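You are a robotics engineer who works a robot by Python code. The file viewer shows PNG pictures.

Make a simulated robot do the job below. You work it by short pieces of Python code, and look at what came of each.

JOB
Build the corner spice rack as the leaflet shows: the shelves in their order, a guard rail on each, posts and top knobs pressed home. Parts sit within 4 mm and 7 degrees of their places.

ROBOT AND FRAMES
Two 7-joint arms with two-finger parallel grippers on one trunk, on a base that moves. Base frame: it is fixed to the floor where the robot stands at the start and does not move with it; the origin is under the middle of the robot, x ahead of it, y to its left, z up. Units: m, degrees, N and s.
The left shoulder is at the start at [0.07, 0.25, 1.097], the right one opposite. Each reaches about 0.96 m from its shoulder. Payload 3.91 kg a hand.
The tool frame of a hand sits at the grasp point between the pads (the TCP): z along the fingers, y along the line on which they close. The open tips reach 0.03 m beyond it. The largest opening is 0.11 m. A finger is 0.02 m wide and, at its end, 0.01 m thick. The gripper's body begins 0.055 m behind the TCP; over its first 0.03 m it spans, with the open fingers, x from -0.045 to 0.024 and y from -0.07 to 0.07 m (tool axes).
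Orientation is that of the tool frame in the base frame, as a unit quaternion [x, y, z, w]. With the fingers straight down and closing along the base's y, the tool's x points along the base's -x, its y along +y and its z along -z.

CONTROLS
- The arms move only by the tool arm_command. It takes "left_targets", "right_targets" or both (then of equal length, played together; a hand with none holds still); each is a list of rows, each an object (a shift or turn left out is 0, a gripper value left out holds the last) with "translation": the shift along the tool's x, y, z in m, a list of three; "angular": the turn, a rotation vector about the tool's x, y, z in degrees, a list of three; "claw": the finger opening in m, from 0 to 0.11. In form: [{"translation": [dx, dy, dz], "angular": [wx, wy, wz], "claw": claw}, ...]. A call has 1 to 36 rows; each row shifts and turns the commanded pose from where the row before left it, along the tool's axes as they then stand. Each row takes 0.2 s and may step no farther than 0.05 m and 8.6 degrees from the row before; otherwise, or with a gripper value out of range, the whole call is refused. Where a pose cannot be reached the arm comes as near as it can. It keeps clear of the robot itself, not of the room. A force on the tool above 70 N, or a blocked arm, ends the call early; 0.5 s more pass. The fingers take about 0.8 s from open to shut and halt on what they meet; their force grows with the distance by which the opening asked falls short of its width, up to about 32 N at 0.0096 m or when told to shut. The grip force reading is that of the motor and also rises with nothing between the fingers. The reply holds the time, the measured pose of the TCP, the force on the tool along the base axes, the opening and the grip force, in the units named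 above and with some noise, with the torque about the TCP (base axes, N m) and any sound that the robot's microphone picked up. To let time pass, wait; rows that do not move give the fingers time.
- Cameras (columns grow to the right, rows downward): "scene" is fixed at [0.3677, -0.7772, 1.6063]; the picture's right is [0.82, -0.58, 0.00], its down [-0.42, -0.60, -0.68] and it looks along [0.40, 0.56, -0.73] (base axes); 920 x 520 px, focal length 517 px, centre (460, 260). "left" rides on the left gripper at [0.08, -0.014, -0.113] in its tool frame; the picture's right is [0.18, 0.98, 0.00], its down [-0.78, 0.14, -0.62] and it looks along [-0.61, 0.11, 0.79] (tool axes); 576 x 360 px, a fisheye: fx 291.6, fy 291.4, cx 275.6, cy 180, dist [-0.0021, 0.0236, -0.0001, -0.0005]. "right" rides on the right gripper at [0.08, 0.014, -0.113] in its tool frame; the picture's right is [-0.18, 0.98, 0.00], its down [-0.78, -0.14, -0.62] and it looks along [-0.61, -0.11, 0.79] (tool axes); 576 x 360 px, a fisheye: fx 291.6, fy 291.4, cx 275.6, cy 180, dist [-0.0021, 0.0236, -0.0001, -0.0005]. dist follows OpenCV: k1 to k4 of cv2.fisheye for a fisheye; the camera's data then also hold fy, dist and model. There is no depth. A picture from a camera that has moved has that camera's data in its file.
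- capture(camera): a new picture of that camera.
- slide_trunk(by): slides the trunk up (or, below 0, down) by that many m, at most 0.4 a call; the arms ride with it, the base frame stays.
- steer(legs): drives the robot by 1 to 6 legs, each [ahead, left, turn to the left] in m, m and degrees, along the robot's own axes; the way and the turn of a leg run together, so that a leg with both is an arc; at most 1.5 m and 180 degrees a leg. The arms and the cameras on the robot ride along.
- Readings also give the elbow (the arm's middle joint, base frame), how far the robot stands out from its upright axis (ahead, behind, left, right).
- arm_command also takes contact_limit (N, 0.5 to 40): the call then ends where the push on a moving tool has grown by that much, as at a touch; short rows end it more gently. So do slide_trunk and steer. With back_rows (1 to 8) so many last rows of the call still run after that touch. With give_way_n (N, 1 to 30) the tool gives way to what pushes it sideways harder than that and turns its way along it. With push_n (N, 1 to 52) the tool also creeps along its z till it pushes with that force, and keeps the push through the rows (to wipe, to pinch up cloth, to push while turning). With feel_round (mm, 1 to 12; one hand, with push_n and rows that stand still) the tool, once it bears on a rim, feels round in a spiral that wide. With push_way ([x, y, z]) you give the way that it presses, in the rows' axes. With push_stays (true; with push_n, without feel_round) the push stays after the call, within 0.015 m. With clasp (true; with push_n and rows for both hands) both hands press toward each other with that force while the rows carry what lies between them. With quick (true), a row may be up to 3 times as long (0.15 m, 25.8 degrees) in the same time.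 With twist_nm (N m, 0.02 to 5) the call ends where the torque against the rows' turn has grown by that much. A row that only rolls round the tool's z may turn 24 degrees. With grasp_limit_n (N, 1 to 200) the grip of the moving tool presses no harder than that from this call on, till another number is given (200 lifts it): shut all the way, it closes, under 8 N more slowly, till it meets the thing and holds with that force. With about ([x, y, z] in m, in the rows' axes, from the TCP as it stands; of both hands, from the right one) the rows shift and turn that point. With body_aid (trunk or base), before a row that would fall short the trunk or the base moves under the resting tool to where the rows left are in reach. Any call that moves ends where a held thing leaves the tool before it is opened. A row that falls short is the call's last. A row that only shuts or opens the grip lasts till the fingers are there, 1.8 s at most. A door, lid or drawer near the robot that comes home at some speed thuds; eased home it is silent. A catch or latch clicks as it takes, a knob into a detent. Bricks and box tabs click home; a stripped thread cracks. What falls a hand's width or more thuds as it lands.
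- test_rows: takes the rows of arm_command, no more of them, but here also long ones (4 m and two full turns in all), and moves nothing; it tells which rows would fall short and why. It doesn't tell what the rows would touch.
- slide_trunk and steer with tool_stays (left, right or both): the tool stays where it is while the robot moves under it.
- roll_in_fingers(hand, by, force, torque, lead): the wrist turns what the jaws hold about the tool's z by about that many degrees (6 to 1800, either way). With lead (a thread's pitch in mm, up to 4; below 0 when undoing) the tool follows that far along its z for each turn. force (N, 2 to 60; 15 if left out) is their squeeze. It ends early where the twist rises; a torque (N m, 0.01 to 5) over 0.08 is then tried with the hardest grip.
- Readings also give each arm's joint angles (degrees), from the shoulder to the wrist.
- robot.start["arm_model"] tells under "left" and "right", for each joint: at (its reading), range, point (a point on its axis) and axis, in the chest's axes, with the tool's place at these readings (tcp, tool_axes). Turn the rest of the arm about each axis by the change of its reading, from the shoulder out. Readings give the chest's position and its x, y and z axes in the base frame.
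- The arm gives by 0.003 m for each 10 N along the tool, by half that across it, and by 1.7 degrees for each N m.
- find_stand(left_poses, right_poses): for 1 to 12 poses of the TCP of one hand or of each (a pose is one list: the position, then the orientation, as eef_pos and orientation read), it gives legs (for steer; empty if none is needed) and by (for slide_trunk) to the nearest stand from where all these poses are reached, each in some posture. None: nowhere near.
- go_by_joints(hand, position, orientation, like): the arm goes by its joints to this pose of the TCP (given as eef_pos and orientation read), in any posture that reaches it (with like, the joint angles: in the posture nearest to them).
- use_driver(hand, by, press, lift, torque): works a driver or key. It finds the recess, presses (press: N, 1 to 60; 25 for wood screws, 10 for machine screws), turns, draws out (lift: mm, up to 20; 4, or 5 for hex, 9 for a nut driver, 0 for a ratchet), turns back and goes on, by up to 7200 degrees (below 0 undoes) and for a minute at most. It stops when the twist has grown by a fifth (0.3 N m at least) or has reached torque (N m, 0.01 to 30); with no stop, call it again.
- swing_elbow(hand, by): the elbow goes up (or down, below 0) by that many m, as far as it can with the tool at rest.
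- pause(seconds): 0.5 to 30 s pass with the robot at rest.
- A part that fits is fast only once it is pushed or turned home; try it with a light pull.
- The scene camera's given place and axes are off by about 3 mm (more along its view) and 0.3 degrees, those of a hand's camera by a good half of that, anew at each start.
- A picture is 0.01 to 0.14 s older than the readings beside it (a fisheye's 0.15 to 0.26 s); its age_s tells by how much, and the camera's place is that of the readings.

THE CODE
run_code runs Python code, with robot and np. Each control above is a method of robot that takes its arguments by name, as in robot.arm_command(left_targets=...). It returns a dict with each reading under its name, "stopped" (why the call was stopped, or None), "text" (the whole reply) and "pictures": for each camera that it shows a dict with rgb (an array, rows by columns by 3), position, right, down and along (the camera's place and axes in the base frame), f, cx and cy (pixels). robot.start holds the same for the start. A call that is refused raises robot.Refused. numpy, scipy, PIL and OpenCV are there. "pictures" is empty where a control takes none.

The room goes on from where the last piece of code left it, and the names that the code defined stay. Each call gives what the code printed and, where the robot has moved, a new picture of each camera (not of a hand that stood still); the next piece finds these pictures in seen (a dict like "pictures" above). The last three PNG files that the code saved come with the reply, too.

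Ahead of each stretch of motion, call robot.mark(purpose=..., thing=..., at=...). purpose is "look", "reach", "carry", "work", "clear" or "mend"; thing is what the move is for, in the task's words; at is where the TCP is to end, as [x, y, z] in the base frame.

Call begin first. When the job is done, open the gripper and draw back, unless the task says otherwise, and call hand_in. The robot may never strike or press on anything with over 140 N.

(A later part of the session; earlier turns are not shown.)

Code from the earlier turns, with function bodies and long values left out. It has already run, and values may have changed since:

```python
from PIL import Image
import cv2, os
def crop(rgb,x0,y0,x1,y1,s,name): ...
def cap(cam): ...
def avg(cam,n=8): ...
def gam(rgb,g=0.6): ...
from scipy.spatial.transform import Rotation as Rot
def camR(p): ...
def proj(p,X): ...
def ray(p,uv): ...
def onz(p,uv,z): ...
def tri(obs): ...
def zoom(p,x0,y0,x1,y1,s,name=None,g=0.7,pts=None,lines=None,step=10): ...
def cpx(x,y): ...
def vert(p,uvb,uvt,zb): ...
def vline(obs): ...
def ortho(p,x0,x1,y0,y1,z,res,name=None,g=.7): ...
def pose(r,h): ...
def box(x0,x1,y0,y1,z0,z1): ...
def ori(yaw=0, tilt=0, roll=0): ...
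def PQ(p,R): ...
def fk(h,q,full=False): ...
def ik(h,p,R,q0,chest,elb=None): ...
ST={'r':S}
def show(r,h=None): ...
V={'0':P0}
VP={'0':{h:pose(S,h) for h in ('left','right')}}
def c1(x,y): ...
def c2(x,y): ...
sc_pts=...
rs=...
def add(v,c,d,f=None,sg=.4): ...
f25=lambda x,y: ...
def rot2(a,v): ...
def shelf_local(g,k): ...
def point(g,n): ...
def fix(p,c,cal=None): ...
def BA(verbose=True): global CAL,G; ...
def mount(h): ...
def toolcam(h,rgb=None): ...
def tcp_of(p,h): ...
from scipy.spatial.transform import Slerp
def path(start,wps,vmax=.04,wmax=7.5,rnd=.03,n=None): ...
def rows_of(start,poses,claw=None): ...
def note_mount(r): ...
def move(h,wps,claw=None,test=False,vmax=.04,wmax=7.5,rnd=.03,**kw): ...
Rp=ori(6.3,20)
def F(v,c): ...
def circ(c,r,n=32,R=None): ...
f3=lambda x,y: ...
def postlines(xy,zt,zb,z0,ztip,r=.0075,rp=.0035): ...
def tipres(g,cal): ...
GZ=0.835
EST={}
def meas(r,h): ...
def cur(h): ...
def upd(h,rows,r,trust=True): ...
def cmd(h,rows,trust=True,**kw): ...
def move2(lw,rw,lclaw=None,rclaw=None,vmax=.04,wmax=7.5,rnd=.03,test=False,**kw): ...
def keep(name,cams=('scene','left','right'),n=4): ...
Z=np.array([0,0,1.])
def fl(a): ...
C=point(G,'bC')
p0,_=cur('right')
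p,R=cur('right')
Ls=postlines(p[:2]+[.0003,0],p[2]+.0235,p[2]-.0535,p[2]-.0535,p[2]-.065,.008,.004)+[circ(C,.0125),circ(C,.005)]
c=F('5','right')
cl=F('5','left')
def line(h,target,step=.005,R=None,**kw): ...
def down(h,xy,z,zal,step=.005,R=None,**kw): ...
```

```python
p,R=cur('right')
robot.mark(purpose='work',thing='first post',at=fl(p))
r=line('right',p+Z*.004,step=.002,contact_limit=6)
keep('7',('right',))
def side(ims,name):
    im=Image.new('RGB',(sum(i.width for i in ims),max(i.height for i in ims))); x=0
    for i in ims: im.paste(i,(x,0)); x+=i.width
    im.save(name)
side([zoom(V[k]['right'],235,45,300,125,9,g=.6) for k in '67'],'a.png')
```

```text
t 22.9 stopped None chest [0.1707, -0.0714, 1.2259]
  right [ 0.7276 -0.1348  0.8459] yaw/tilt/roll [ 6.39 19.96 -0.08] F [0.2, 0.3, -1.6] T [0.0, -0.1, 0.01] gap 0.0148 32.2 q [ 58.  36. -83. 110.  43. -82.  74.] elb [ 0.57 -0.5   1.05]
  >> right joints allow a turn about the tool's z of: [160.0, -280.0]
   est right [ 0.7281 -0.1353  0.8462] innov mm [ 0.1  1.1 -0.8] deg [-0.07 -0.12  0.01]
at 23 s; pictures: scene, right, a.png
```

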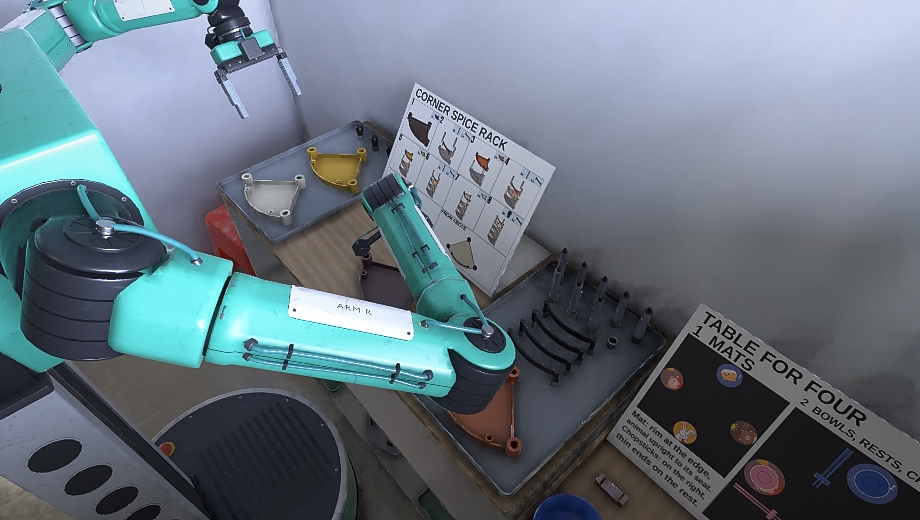

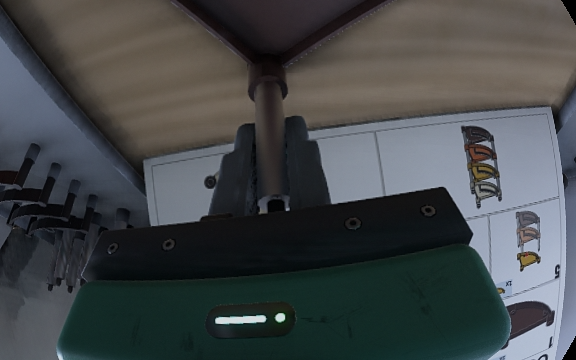

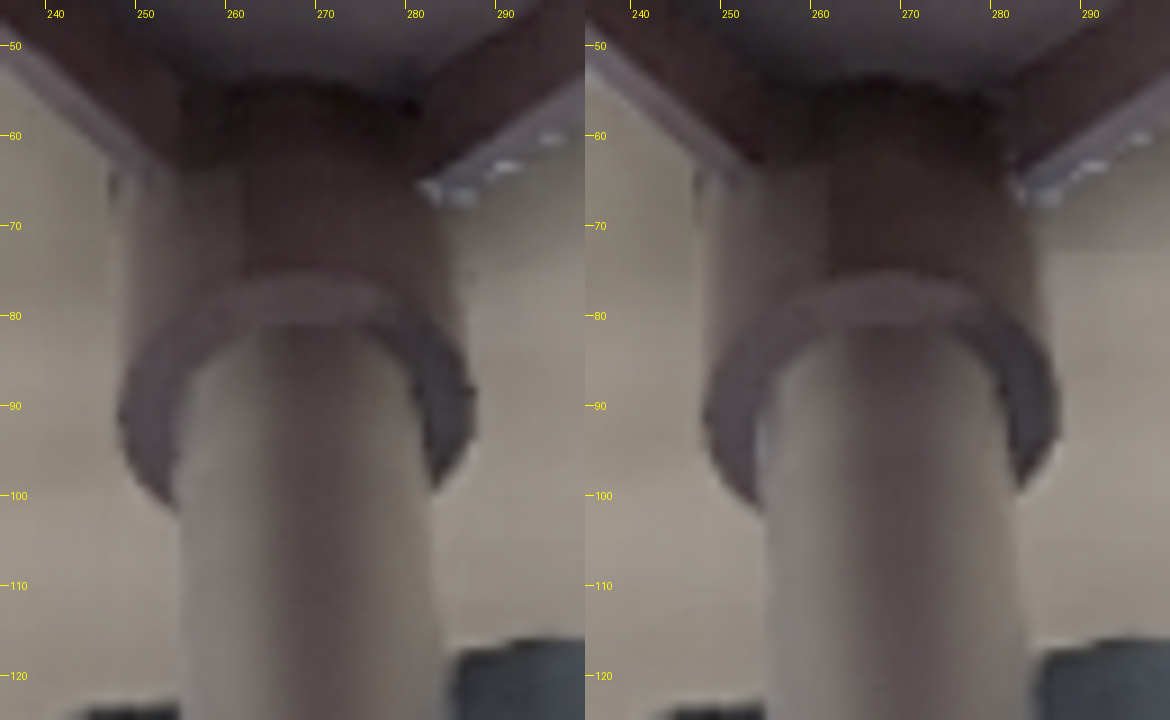

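```python
r=line('right',p+Z*.0003,step=.004)
def release(h,thing,op=.036):
    p,R=cur(h); robot.mark(purpose='clear',thing=thing,at=fl(p+Z*.09))
    return cmd(h,[{'claw':op}])
def grab_post(k,thing,via=(),R=None,op=.036,close=True,up=.095):
    R=Rp if R is None else R
    p,R0=cur('right'); g=np.r_[point(G,k)[:2],GZ]; a=R.apply(Z)
    robot.mark(purpose='reach',thing=thing,at=fl(g))
    wps=([(p+Z*up,R0)] if up else [])+list(via)+[(g-a*.11,R),(g,R)]
    r=move('right',wps,claw=op,rnd=.025)
    assert not r['stopped']
    if close:
        assert np.linalg.norm(cur('right')[0]-g)<.003
        r=cmd('right',[{'claw':0.0}]); assert .013<r['right_finger_gap']<.017
    return r
def carry_post(T,thing,via=(),R=None,hov=.028):
    p,R0=cur('right'); R=R0 if R is None else R; zs=T[2]+.0527
    robot.mark(purpose='carry',thing=thing,at=fl([T[0],T[1],zs]))
    return move('right',[(p+Z*.07,R0)]+list(via)+[((T[0],T[1],zs+hov+.04),R),((T[0],T[1],zs+hov),R)])
release('right','first post')
grab_post('f1','second post')
L=point(G,'bL')
r=carry_post(L,'second post',via=[((.84,-.41,.92),Rp),((.665,-.19,.92),Rp)])
def look_post(name,T):
    keep(name); c=F(name,'right'); p,R=cur('right')
    Ls=[circ(p+Z*.0235,.004),circ(p-Z*.0527,.0078),circ([*p[:2],T[2]],.0118)]
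    a=zoom(c,225,35,315,215,6,g=.6,lines=[proj(c,L) for L in Ls],step=10)
    cl=F(name,'left'); u,v=proj(cl,[*p[:2],T[2]])[0]
    try:
        b=zoom(cl,u-30,v-30,u+30,v+60,12,lines=[proj(cl,[[*p[:2],T[2]-.03],[*p[:2],T[2]+.1]])]); side([a,b],'a.png')
    except Exception as e: a.save('a.png')
    print('hole',hole(c,[*p[:2],T[2]]),'tcp',p)
def hole(c,X,rad=.009,rh=.0058,dz=-.0008):
    # dark-disc match in the plane of the socket top
    X=np.array(X,float); res=.0002; n=int(.016/res); xs=np.arange(-n,n+1)*res
    A,B=np.meshgrid(xs,xs,indexing='ij'); uv=proj(c,np.c_[X[0]+A.ravel(),X[1]+B.ravel(),np.full(A.size,X[2]+dz)]).reshape(*A.shape,2).astype(np.float32)-.5
    im=cv2.remap(np.sqrt(c['rgb'].astype(np.float32).mean(2)),uv[...,0],uv[...,1],cv2.INTER_LINEAR)
    m=int(rad/res); ks=np.arange(-m,m+1)*res; D=np.hypot(*np.meshgrid(ks,ks)); i_=(D<rh)&(D>rh*.5); o_=(D>=rh)&(D<rh*1.4)
    K=(o_/o_.sum()-i_/i_.sum()).astype(np.float32); s=cv2.filter2D(im,-1,K); s[np.hypot(A,B)>.007]=-9
    i,j=np.unravel_index(s.argmax(),s.shape); return np.array([X[0]+xs[i],X[1]+xs[j],X[2]]),round(float(s.max()),2)
print(hole(F('5','right'),C))
look_post('8',L)
```

```text
t 23.6 stopped None chest [0.1708, -0.0714, 1.2259]
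  right [ 0.7279 -0.1351  0.8423] yaw/tilt/roll [ 6.41 19.96  0.04] F [-0.1, -0.3, -0.6] T [0.06, 0.03, -0.04] gap 0.0148 32.5 q [ 58.  36. -83. 110.  42. -81.  74.] elb [ 0.57 -0.5   1.05]
  >> right joints allow a turn about the tool's z of: [160.0, -280.0]
   est right [ 0.728  -0.1354  0.8428] innov mm [-0.1  1.2 -0.3] deg [ 0.11 -0.04 -0.04]
t 24.1 stopped None chest [0.1707, -0.0715, 1.2259]
  right [ 0.7282 -0.1353  0.8426] yaw/tilt/roll [ 6.39 19.96 -0.08] F [0.6, 0.9, -0.3] T [0.01, 0.0, 0.0] gap 0.0359 0.1 q [ 58.  36. -83. 110.  43. -81.  74.] elb [ 0.57 -0.5   1.05]
  >> right joints allow a turn about the tool's z of: [160.0, -280.0]
   est right [ 0.7281 -0.1352  0.8428] innov mm [0.2 0.6 0.1] deg [ 0.   -0.   -0.04]
t 28.5 stopped None chest [0.1707, -0.0722, 1.2271]
  right [ 0.9238 -0.4396  0.834 ] yaw/tilt/roll [ 6.41 19.96  0.04] F [0.0, 0.7, 0.2] T [-0.03, -0.02, 0.0] gap 0.0359 0.1 q [ 61.  52. -74.  73.  67. -59.  23.] elb [ 0.53 -0.59  1.1 ]
  >> right joints allow a turn about the tool's z of: [230.0, -200.0]
   est right [ 0.9244 -0.4395  0.8341] innov mm [-1.9 -1.4 -1.1] deg [-0.01  0.09  0.09]
t 29.3 stopped None chest [0.1707, -0.0719, 1.2271]
  right [ 0.9234 -0.4399  0.8349] yaw/tilt/roll [ 5.86 19.73  0.26] F [-0.2, 2.3, 0.7] T [0.08, 0.01, -0.02] gap 0.0151 31.4 q [ 60.  52. -74.  73.  67. -59.  23.] elb [ 0.53 -0.59  1.1 ]
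  >> right joints allow a turn about the tool's z of: [230.0, -200.0]
   est right [ 0.9241 -0.4397  0.8343] innov mm [-0.7 -0.3  0.5] deg [ 0.25  0.18 -0.55]
t 34.2 stopped None chest [0.171, -0.0697, 1.2273]
  right [ 0.6462 -0.0283  0.8702] yaw/tilt/roll [ 6.18 20.08  0.07] F [0.3, 0.4, -0.8] T [-0.02, -0.01, 0.02] gap 0.0151 32.1 q [ 58.  21. -84. 114.  39. -95.  87.] elb [ 0.59 -0.41  1.03]
  >> right joints allow a turn about the tool's z of: [140.0, -300.0]
   est right [ 0.6465 -0.0279  0.8701] innov mm [ 0.9 -1.  -0.6] deg [-0.05 -0.2   0.03]
(array([ 0.7268, -0.1367,  0.7899]), 4.27)
hole (array([ 0.6489, -0.0277,  0.7899]), 4.46) tcp [ 0.6465 -0.0279  0.8701]
at 34 s; pictures: scene, right, a.png
```

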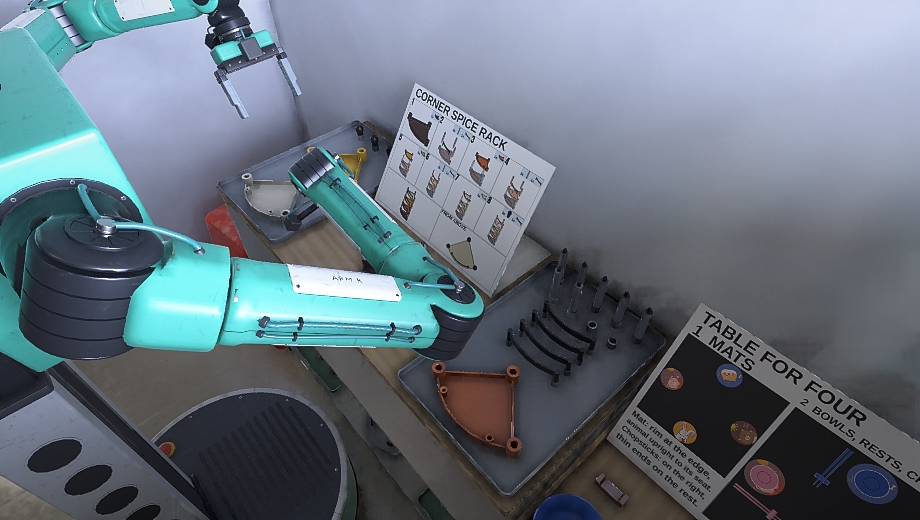

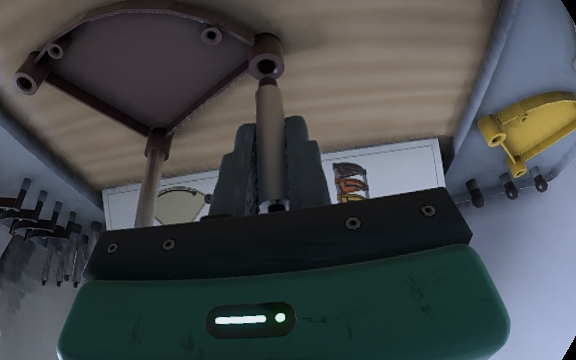

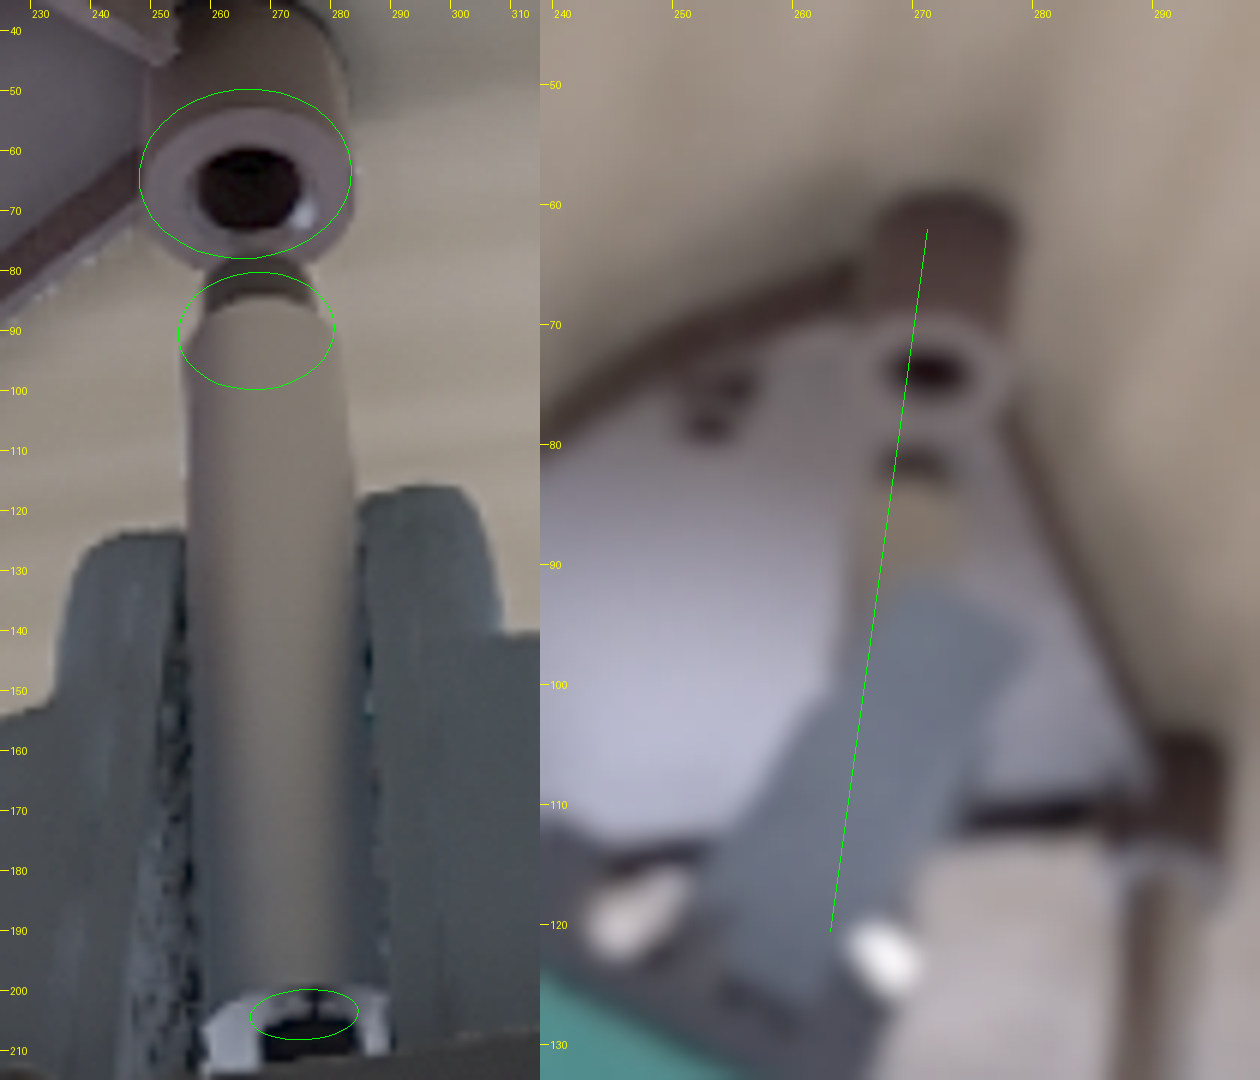

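```python
def press(h,dxy,zseat,thing,lim=9,over=.005,R=None):
    p,_=cur(h); xy=p[:2]+np.array(dxy)/1000
    robot.mark(purpose='work',thing=thing,at=fl([*xy,zseat]))
    r=down(h,xy,zseat-over,p[2]-.009,R=R,contact_limit=lim); r['snap']='snap' in r['text']; print('SNAP' if r['snap'] else 'no snap'); return r
r=press('right',(1.0,0.1),.841,'second post')
if r['snap']:
    release('right','second post')
    grab_post('f2','third post',via=[((.80,-.33,.945),Rp)],up=.10)
    Rk=point(G,'bR')+[.002,0,0]
    r=carry_post(Rk,'third post')
    look_post('9',Rk)
```

```text
t 36.3 stopped stopped in row 7 (right hand): the force on the tool changed by as much as was asked; the commanded pose now lies on the row's line, as far along as the tool got chest [0.171, -0.0696, 1.2274]
  right [ 0.6477 -0.0255  0.8426] yaw/tilt/roll [ 6.32 19.97  0.17] F [0.9, 0.8, -0.5] T [-0.06, 0.02, 0.04] gap 0.0151 32.2 q [ 56.  21. -86. 111.  37. -92.  87.] elb [ 0.59 -0.41  1.02]
  >> right joints allow a turn about the tool's z of: [140.0, -300.0] | heard: snap | stopped in row 7 (right hand): the force on the tool changed by as much as was asked; the commanded pose now lies on the row's line, as far along as the tool got
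   est right [ 0.6476 -0.0253  0.8418] innov mm [0.  2.5 5.8] deg [0.05 0.08 0.11]
SNAP
t 36.9 stopped None chest [0.171, -0.0697, 1.2275]
  right [ 0.6479 -0.0254  0.8428] yaw/tilt/roll [ 6.19 19.97  0.08] F [0.2, -0.9, -0.5] T [-0.01, 0.01, 0.01] gap 0.0358 0.2 q [ 56.  21. -86. 111.  37. -92.  87.] elb [ 0.59 -0.4   1.02]
  >> right joints allow a turn about the tool's z of: [140.0, -300.0]
   est right [ 0.6477 -0.0253  0.8419] innov mm [0.2 0.1 0.2] deg [-0.09  0.03 -0.06]
t 41.3 stopped None chest [0.1704, -0.0717, 1.2274]
  right [ 0.9171 -0.3893  0.8369] yaw/tilt/roll [ 6.37 20.06 -0.2 ] F [-0.2, -0.9, -0.1] T [0.01, 0.02, -0.01] gap 0.0358 0.0 q [ 59.  49. -72.  77.  62. -62.  29.] elb [ 0.53 -0.57  1.09]
  >> right joints allow a turn about the tool's z of: [150.0, -200.0]
   est right [ 0.9177 -0.3897  0.8371] innov mm [-2.8 -1.1  2.1] deg [-0.21 -0.13 -0.01]
Traceback (most recent call last):
  File "code23", line 9, in <module>
    grab_post('f2','third post',via=[((.80,-.33,.945),Rp)],up=.10)
    ~~~~~~~~~^^^^^^^^^^^^^^^^^^^^^^^^^^^^^^^^^^^^^^^^^^^^^^^^^^^^^
  File "code22", line 14, in grab_post
    assert np.linalg.norm(cur('right')[0]-g)<.003
           ^^^^^^^^^^^^^^^^^^^^^^^^^^^^^^^^^^^^^^
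AssertionError
at 41 s; pictures: scene, right
```

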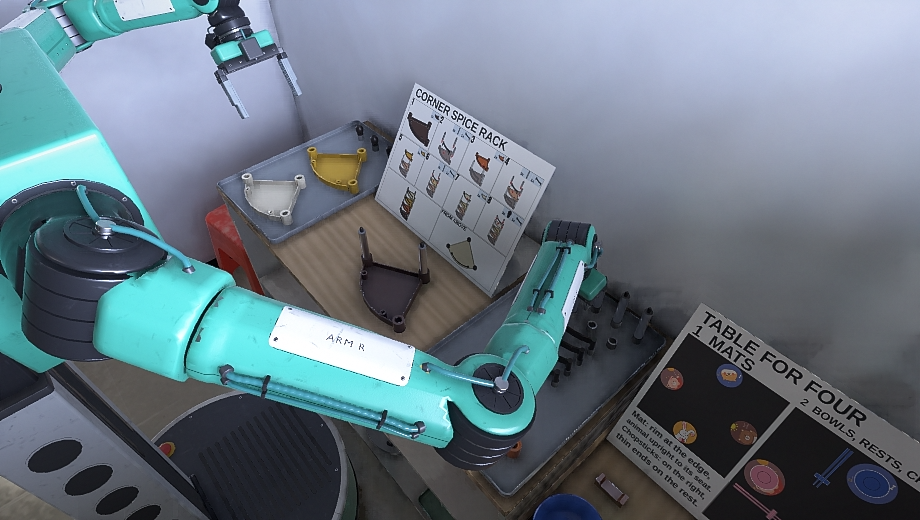

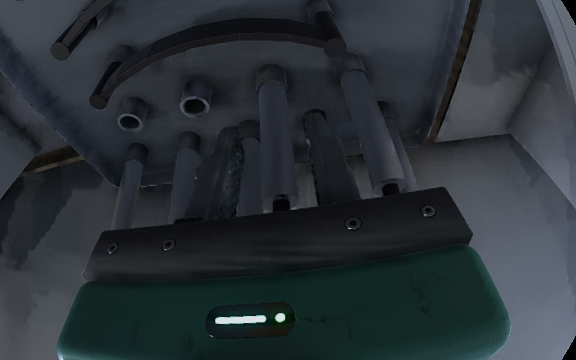

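```python
# keep the commanded pose apart from the measured one: long moves start from the commanded pose
CMD={'right':[cur('right')[0]-np.array([-2.4,.2,1.5])/1000,ori(6.37,20,0)],'left':list(cur('left'))}
_upd=upd
def upd(h,rows,r,trust=True):
    _upd(h,rows,r,trust)
    p,R=CMD[h]; p=p.copy(); pts=[(p.copy(),R)]
    for w in rows:
        p=p+R.apply(np.array(w.get('translation',[0,0,0]),float)); R=R*Rot.from_rotvec(np.radians(np.array(w.get('angular',[0,0,0]),float))); pts.append((p,R))
    e,E=cur(h)
    if r['stopped']:
        import re
        m=re.search(r'row (\d+)',r['stopped']); i=int(m.group(1)) if m else len(rows)
        if "row's line" in r['stopped']:
            a,b=pts[i-1][0],pts[i][0]; d=(b-a)/max(np.linalg.norm(b-a),1e-9); p=a+d*((e-a)@d); R=pts[i][1]
        else: p,R=e,E
    elif not trust: p=np.r_[p[:2],e[2]]
    p=p+.08*(e-p); R=R*Rot.from_rotvec(.1*(R.inv()*E).as_rotvec())
    CMD[h]=[p,R]; print('   actual-cmd mm',np.round((e-p)*1000,1))
def move(h,wps,claw=None,test=False,vmax=.04,wmax=7.5,rnd=.03,**kw):
    st=(CMD[h][0].copy(),CMD[h][1]); rows=rows_of(st,path(st,wps,vmax,wmax,rnd),claw)
    if test: 
        t=robot.test_rows(**{h+'_targets':rows}); print(len(rows),t['text']); return t
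    return cmd(h,rows,**kw)
def carry_post(T,thing,via=(),R=None,hov=.028,up=.07):
    p,R0=CMD['right']; R=Rp if R is None else R; zs=T[2]+.0527
    robot.mark(purpose='carry',thing=thing,at=fl([T[0],T[1],zs]))
    return move('right',[(p+Z*up,R0)]+list(via)+[((T[0],T[1],zs+hov+.04),R),((T[0],T[1],zs+hov),R)])
p,R=cur('right'); g=np.r_[point(G,'f2')[:2],GZ]
r=cmd('right',rows_of((p,R),[(p+(g-p)*.8,R)],claw=.024)+[{'claw':0.0}])
assert .013<r['right_finger_gap']<.017
Rk=point(G,'bR')+[.002,0.001,0]
r=carry_post(Rk,'third post',via=[((.85,-.36,.915),Rp)])
look_post('9',Rk)
```

```text
t 42.4 stopped None chest [0.1704, -0.0715, 1.2274]
  right [ 0.9197 -0.3887  0.8357] yaw/tilt/roll [ 6.39 19.85 -0.07] F [-0.3, 0.9, -0.5] T [0.05, 0.02, -0.01] gap 0.0149 32.1 q [ 59.  48. -72.  76.  62. -62.  29.] elb [ 0.54 -0.57  1.09]
  >> right joints allow a turn about the tool's z of: [150.0, -200.0]
   est right [ 0.9202 -0.3887  0.8353] innov mm [ 0.6  0.2 -0.2] deg [0.09 0.27 0.01]
   actual-cmd mm [-1.9  0.3  1.3]
t 45.6 stopped None chest [0.1705, -0.071, 1.2278]
  right [ 0.6198 -0.2157  0.871 ] yaw/tilt/roll [ 6.24 20.06 -0.29] F [0.6, -0.1, 0.0] T [-0.04, -0.02, 0.04] gap 0.0149 31.7 q [ 50.  51. -80. 132.  38. -86.  79.] elb [ 0.5  -0.59  1.06]
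  >> right joints allow a turn about the tool's z of: [170.0, -290.0]
   est right [ 0.6199 -0.2155  0.8714] innov mm [ 1.5 -1.6 -0.1] deg [-0.11 -0.07 -0.  ]
   actual-cmd mm [-0.5 -0.5  0.8]
hole (array([ 0.6173, -0.2139,  0.7899]), 4.57) tcp [ 0.6199 -0.2155  0.8714]
at 46 s; pictures: scene, right, a.png
```

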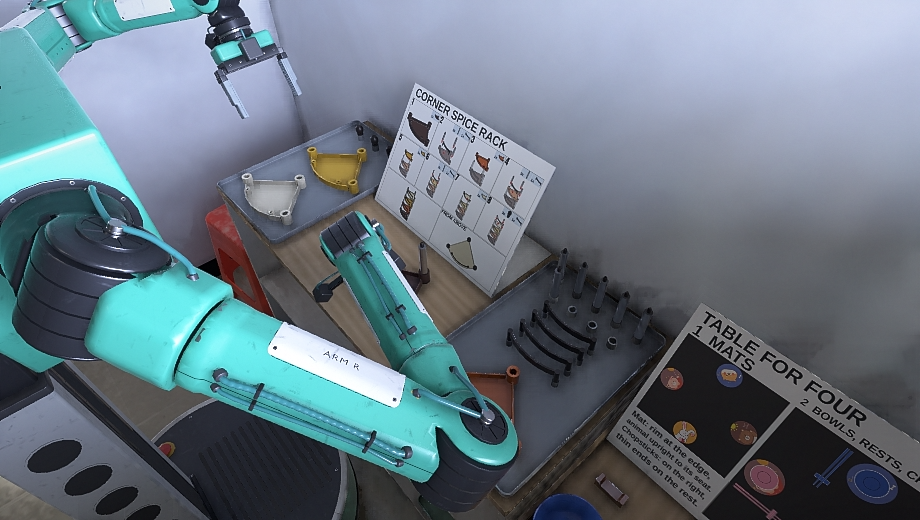

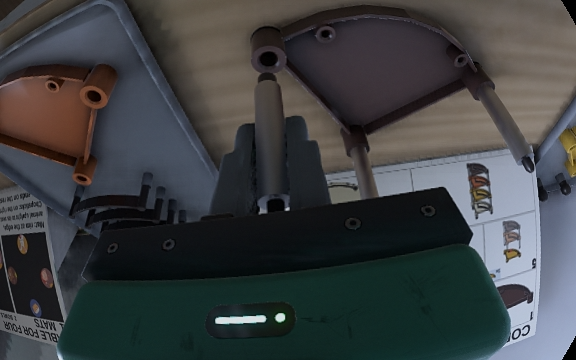

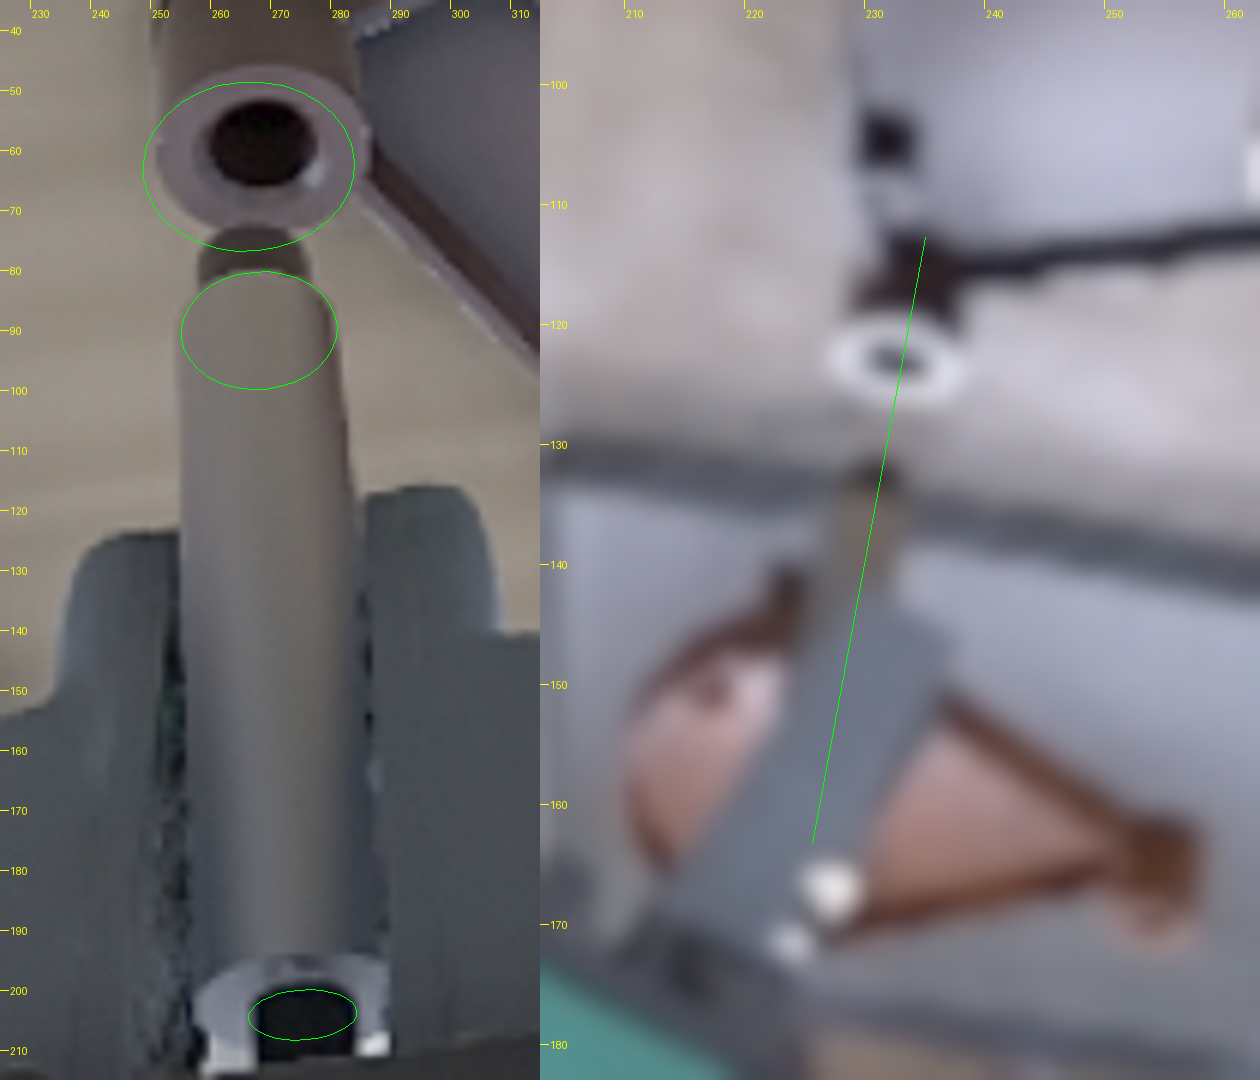

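```python
r=press('right',(-1.7,1.6),.8425,'third post')
SAG=np.hypot(G['rx'],G['ry'])+G['rx']-.0002; print(SAG)
RZ=.825
def rail_g(i): return np.r_[point(G,f'r{i}M')[:2]+rot2(G['pa'],(-SAG,0)),RZ]
Rrail=ori(90+G['pa'],0)
def reach_rail(i,thing,via=(),up=.095):
    p,R0=CMD['right']; g=rail_g(i)
    robot.mark(purpose='reach',thing=thing,at=fl(g)); print('aim',g)
    return move('right',([(p+Z*up,R0)] if up else [])+list(via)+[(g+Z*.075,Rrail),(g,Rrail)],claw=lambda i,n:.02 if (i>4 or not up) else None)
if r['snap']:
    release('right','third post')
    r=reach_rail(0,'first guard rail')
    keep('10'); c=F('10','right')
    zoom(c,150,0,400,220,5,'a.png',g=.55,pts=proj(c,np.array([point(G,k) for k in rs])),step=20)
    c=F('10','scene'); zoom(c,345,215,445,340,9,'b.png',pts=proj(c,np.array([point(G,k) for k in sc_pts])))
    c=F('10','left'); zoom(c,210,50,310,170,9,'c.png',pts=proj(c,np.array([point(G,k) for k in sc_pts])))
```

```text
t 47.7 stopped stopped in row 7 (right hand): the force on the tool changed by as much as was asked; the commanded pose now lies on the row's line, as far along as the tool got chest [0.1704, -0.0716, 1.2269]
  right [ 0.6188 -0.214   0.8428] yaw/tilt/roll [ 6.26 19.95 -0.17] F [-0.9, -1.0, -0.9] T [0.01, 0.05, 0.01] gap 0.0149 31.9 q [ 48.  51. -82. 130.  34. -84.  79.] elb [ 0.49 -0.59  1.05]
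  >> right joints allow a turn about the tool's z of: [170.0, -290.0] | heard: snap | stopped in row 7 (right hand): the force on the tool changed by as much as was asked; the commanded pose now lies on the row's line, as far along as the tool got
   est right [ 0.6188 -0.2137  0.8431] innov mm [0.6 0.3 5.6] deg [0.12 0.04 0.03]
   actual-cmd mm [ 0.2 -0.3 -0. ]
SNAP
0.01391558891444671
t 48.3 stopped None chest [0.1703, -0.0715, 1.227]
  right [ 0.6185 -0.2132  0.844 ] yaw/tilt/roll [ 6.26 19.95 -0.17] F [0.2, 0.0, 0.0] T [0.02, -0.04, -0.03] gap 0.0362 0.0 q [ 48.  51. -82. 130.  34. -84.  79.] elb [ 0.49 -0.59  1.05]
  >> right joints allow a turn about the tool's z of: [170.0, -290.0]
   est right [ 0.6187 -0.2136  0.8433] innov mm [-0.2  0.1  0.3] deg [-0.03  0.05  0.05]
   actual-cmd mm [ 0.1 -0.2  0.2]
aim [ 0.7624 -0.4311  0.825 ]
t 53.1 stopped None chest [0.1705, -0.0723, 1.2247]
  right [ 0.7622 -0.4307  0.8235] yaw/tilt/roll [96.   -0.09 -0.08] F [-0.1, -0.2, -0.2] T [-0.04, -0.04, 0.01] gap 0.0198 0.0 q [ 60.  63. -82.  94.  74. -73. -57.] elb [ 0.48 -0.64  1.13]
  >> right joints allow a turn about the tool's z of: [230.0, -110.0]
   est right [ 0.7629 -0.4307  0.8238] innov mm [ 0.6  0.8 -2. ] deg [ 0.08 -0.1  -0.31]
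   actual-cmd mm [ 0.5  0.3 -1.1]
at 53 s; pictures: scene, right, a.png, b.png, c.png
```

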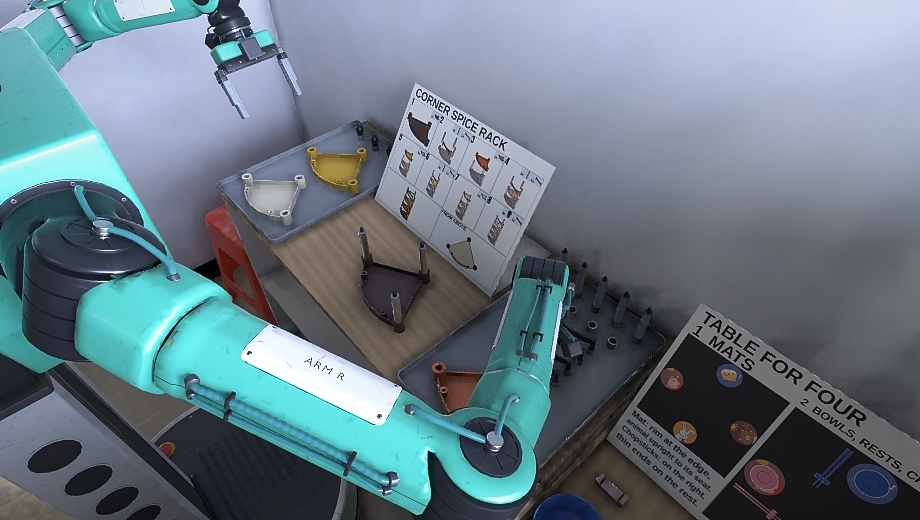

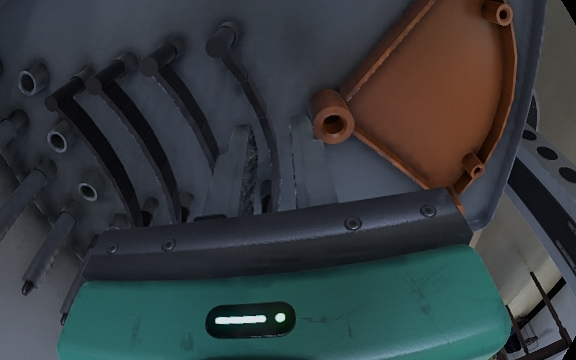

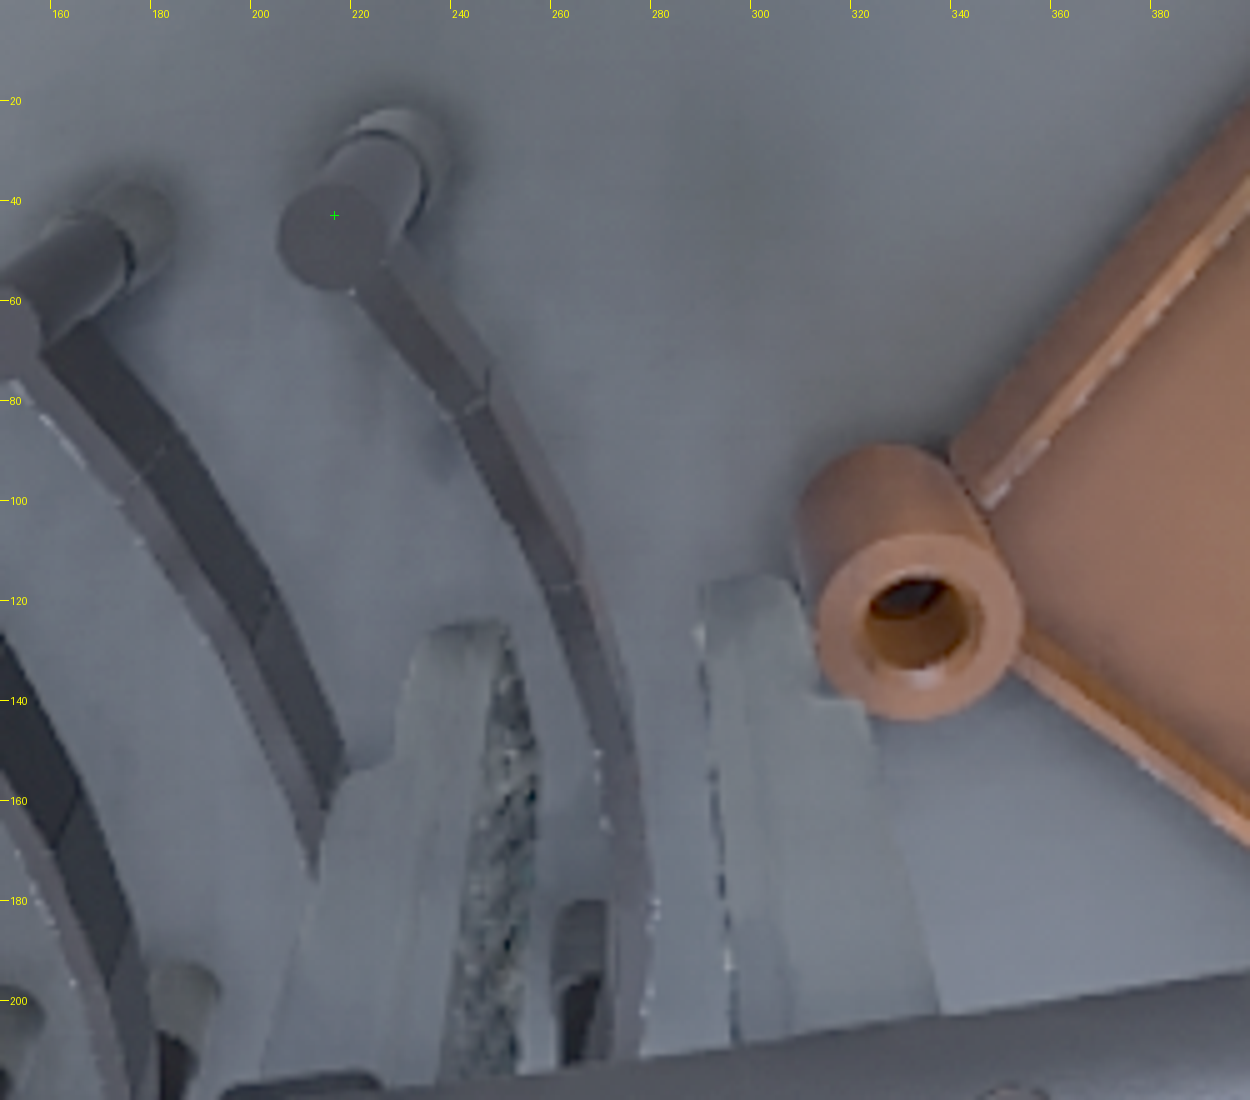

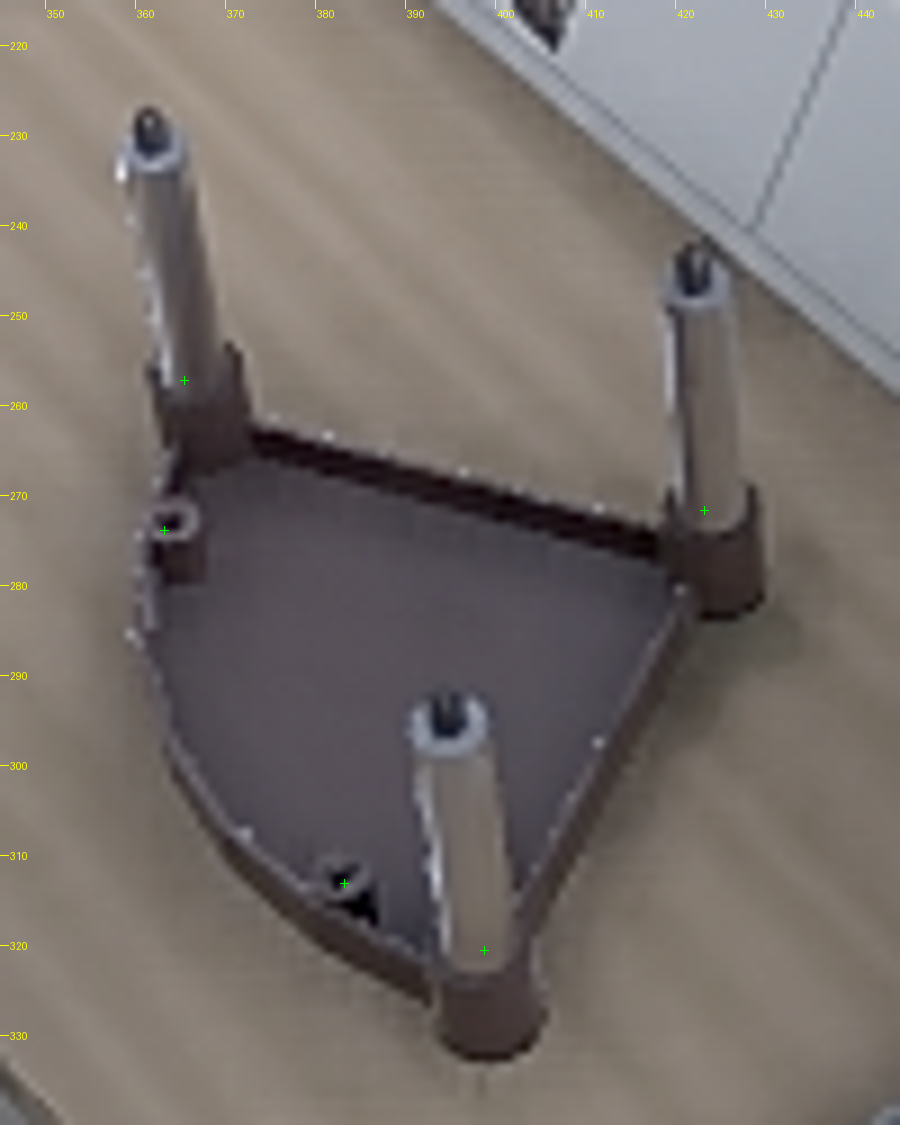

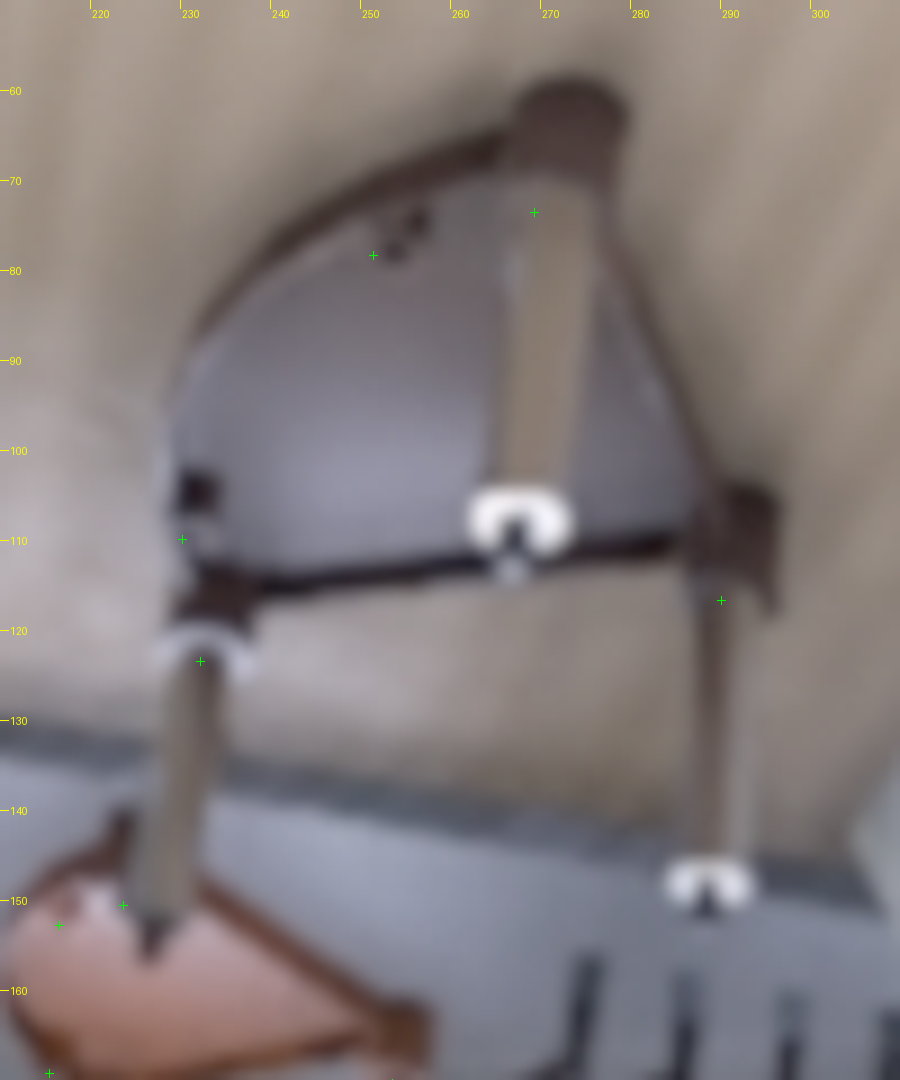

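```python
c=F('10','right')
a=zoom(c,30,20,250,125,6,g=.5,pts=proj(c,np.array([point(G,k) for k in rs])),step=20); a.save('a.png')
zoom(c,440,0,540,200,6,'b.png',pts=proj(c,np.array([point(G,k) for k in sc_pts])),step=20)
c=F('9','right')
a=zoom(c,30,55,130,195,7,pts=proj(c,np.array([point(G,k) for k in sc_pts])),step=20)
c=F('8','right')
b=zoom(c,460,85,576,215,7,pts=proj(c,np.array([point(G,'y'+k) for k in 'CR2'])),step=20)
side([a,b],'c.png')
```

```text
at 53 s; pictures: a.png, b.png, c.png
```

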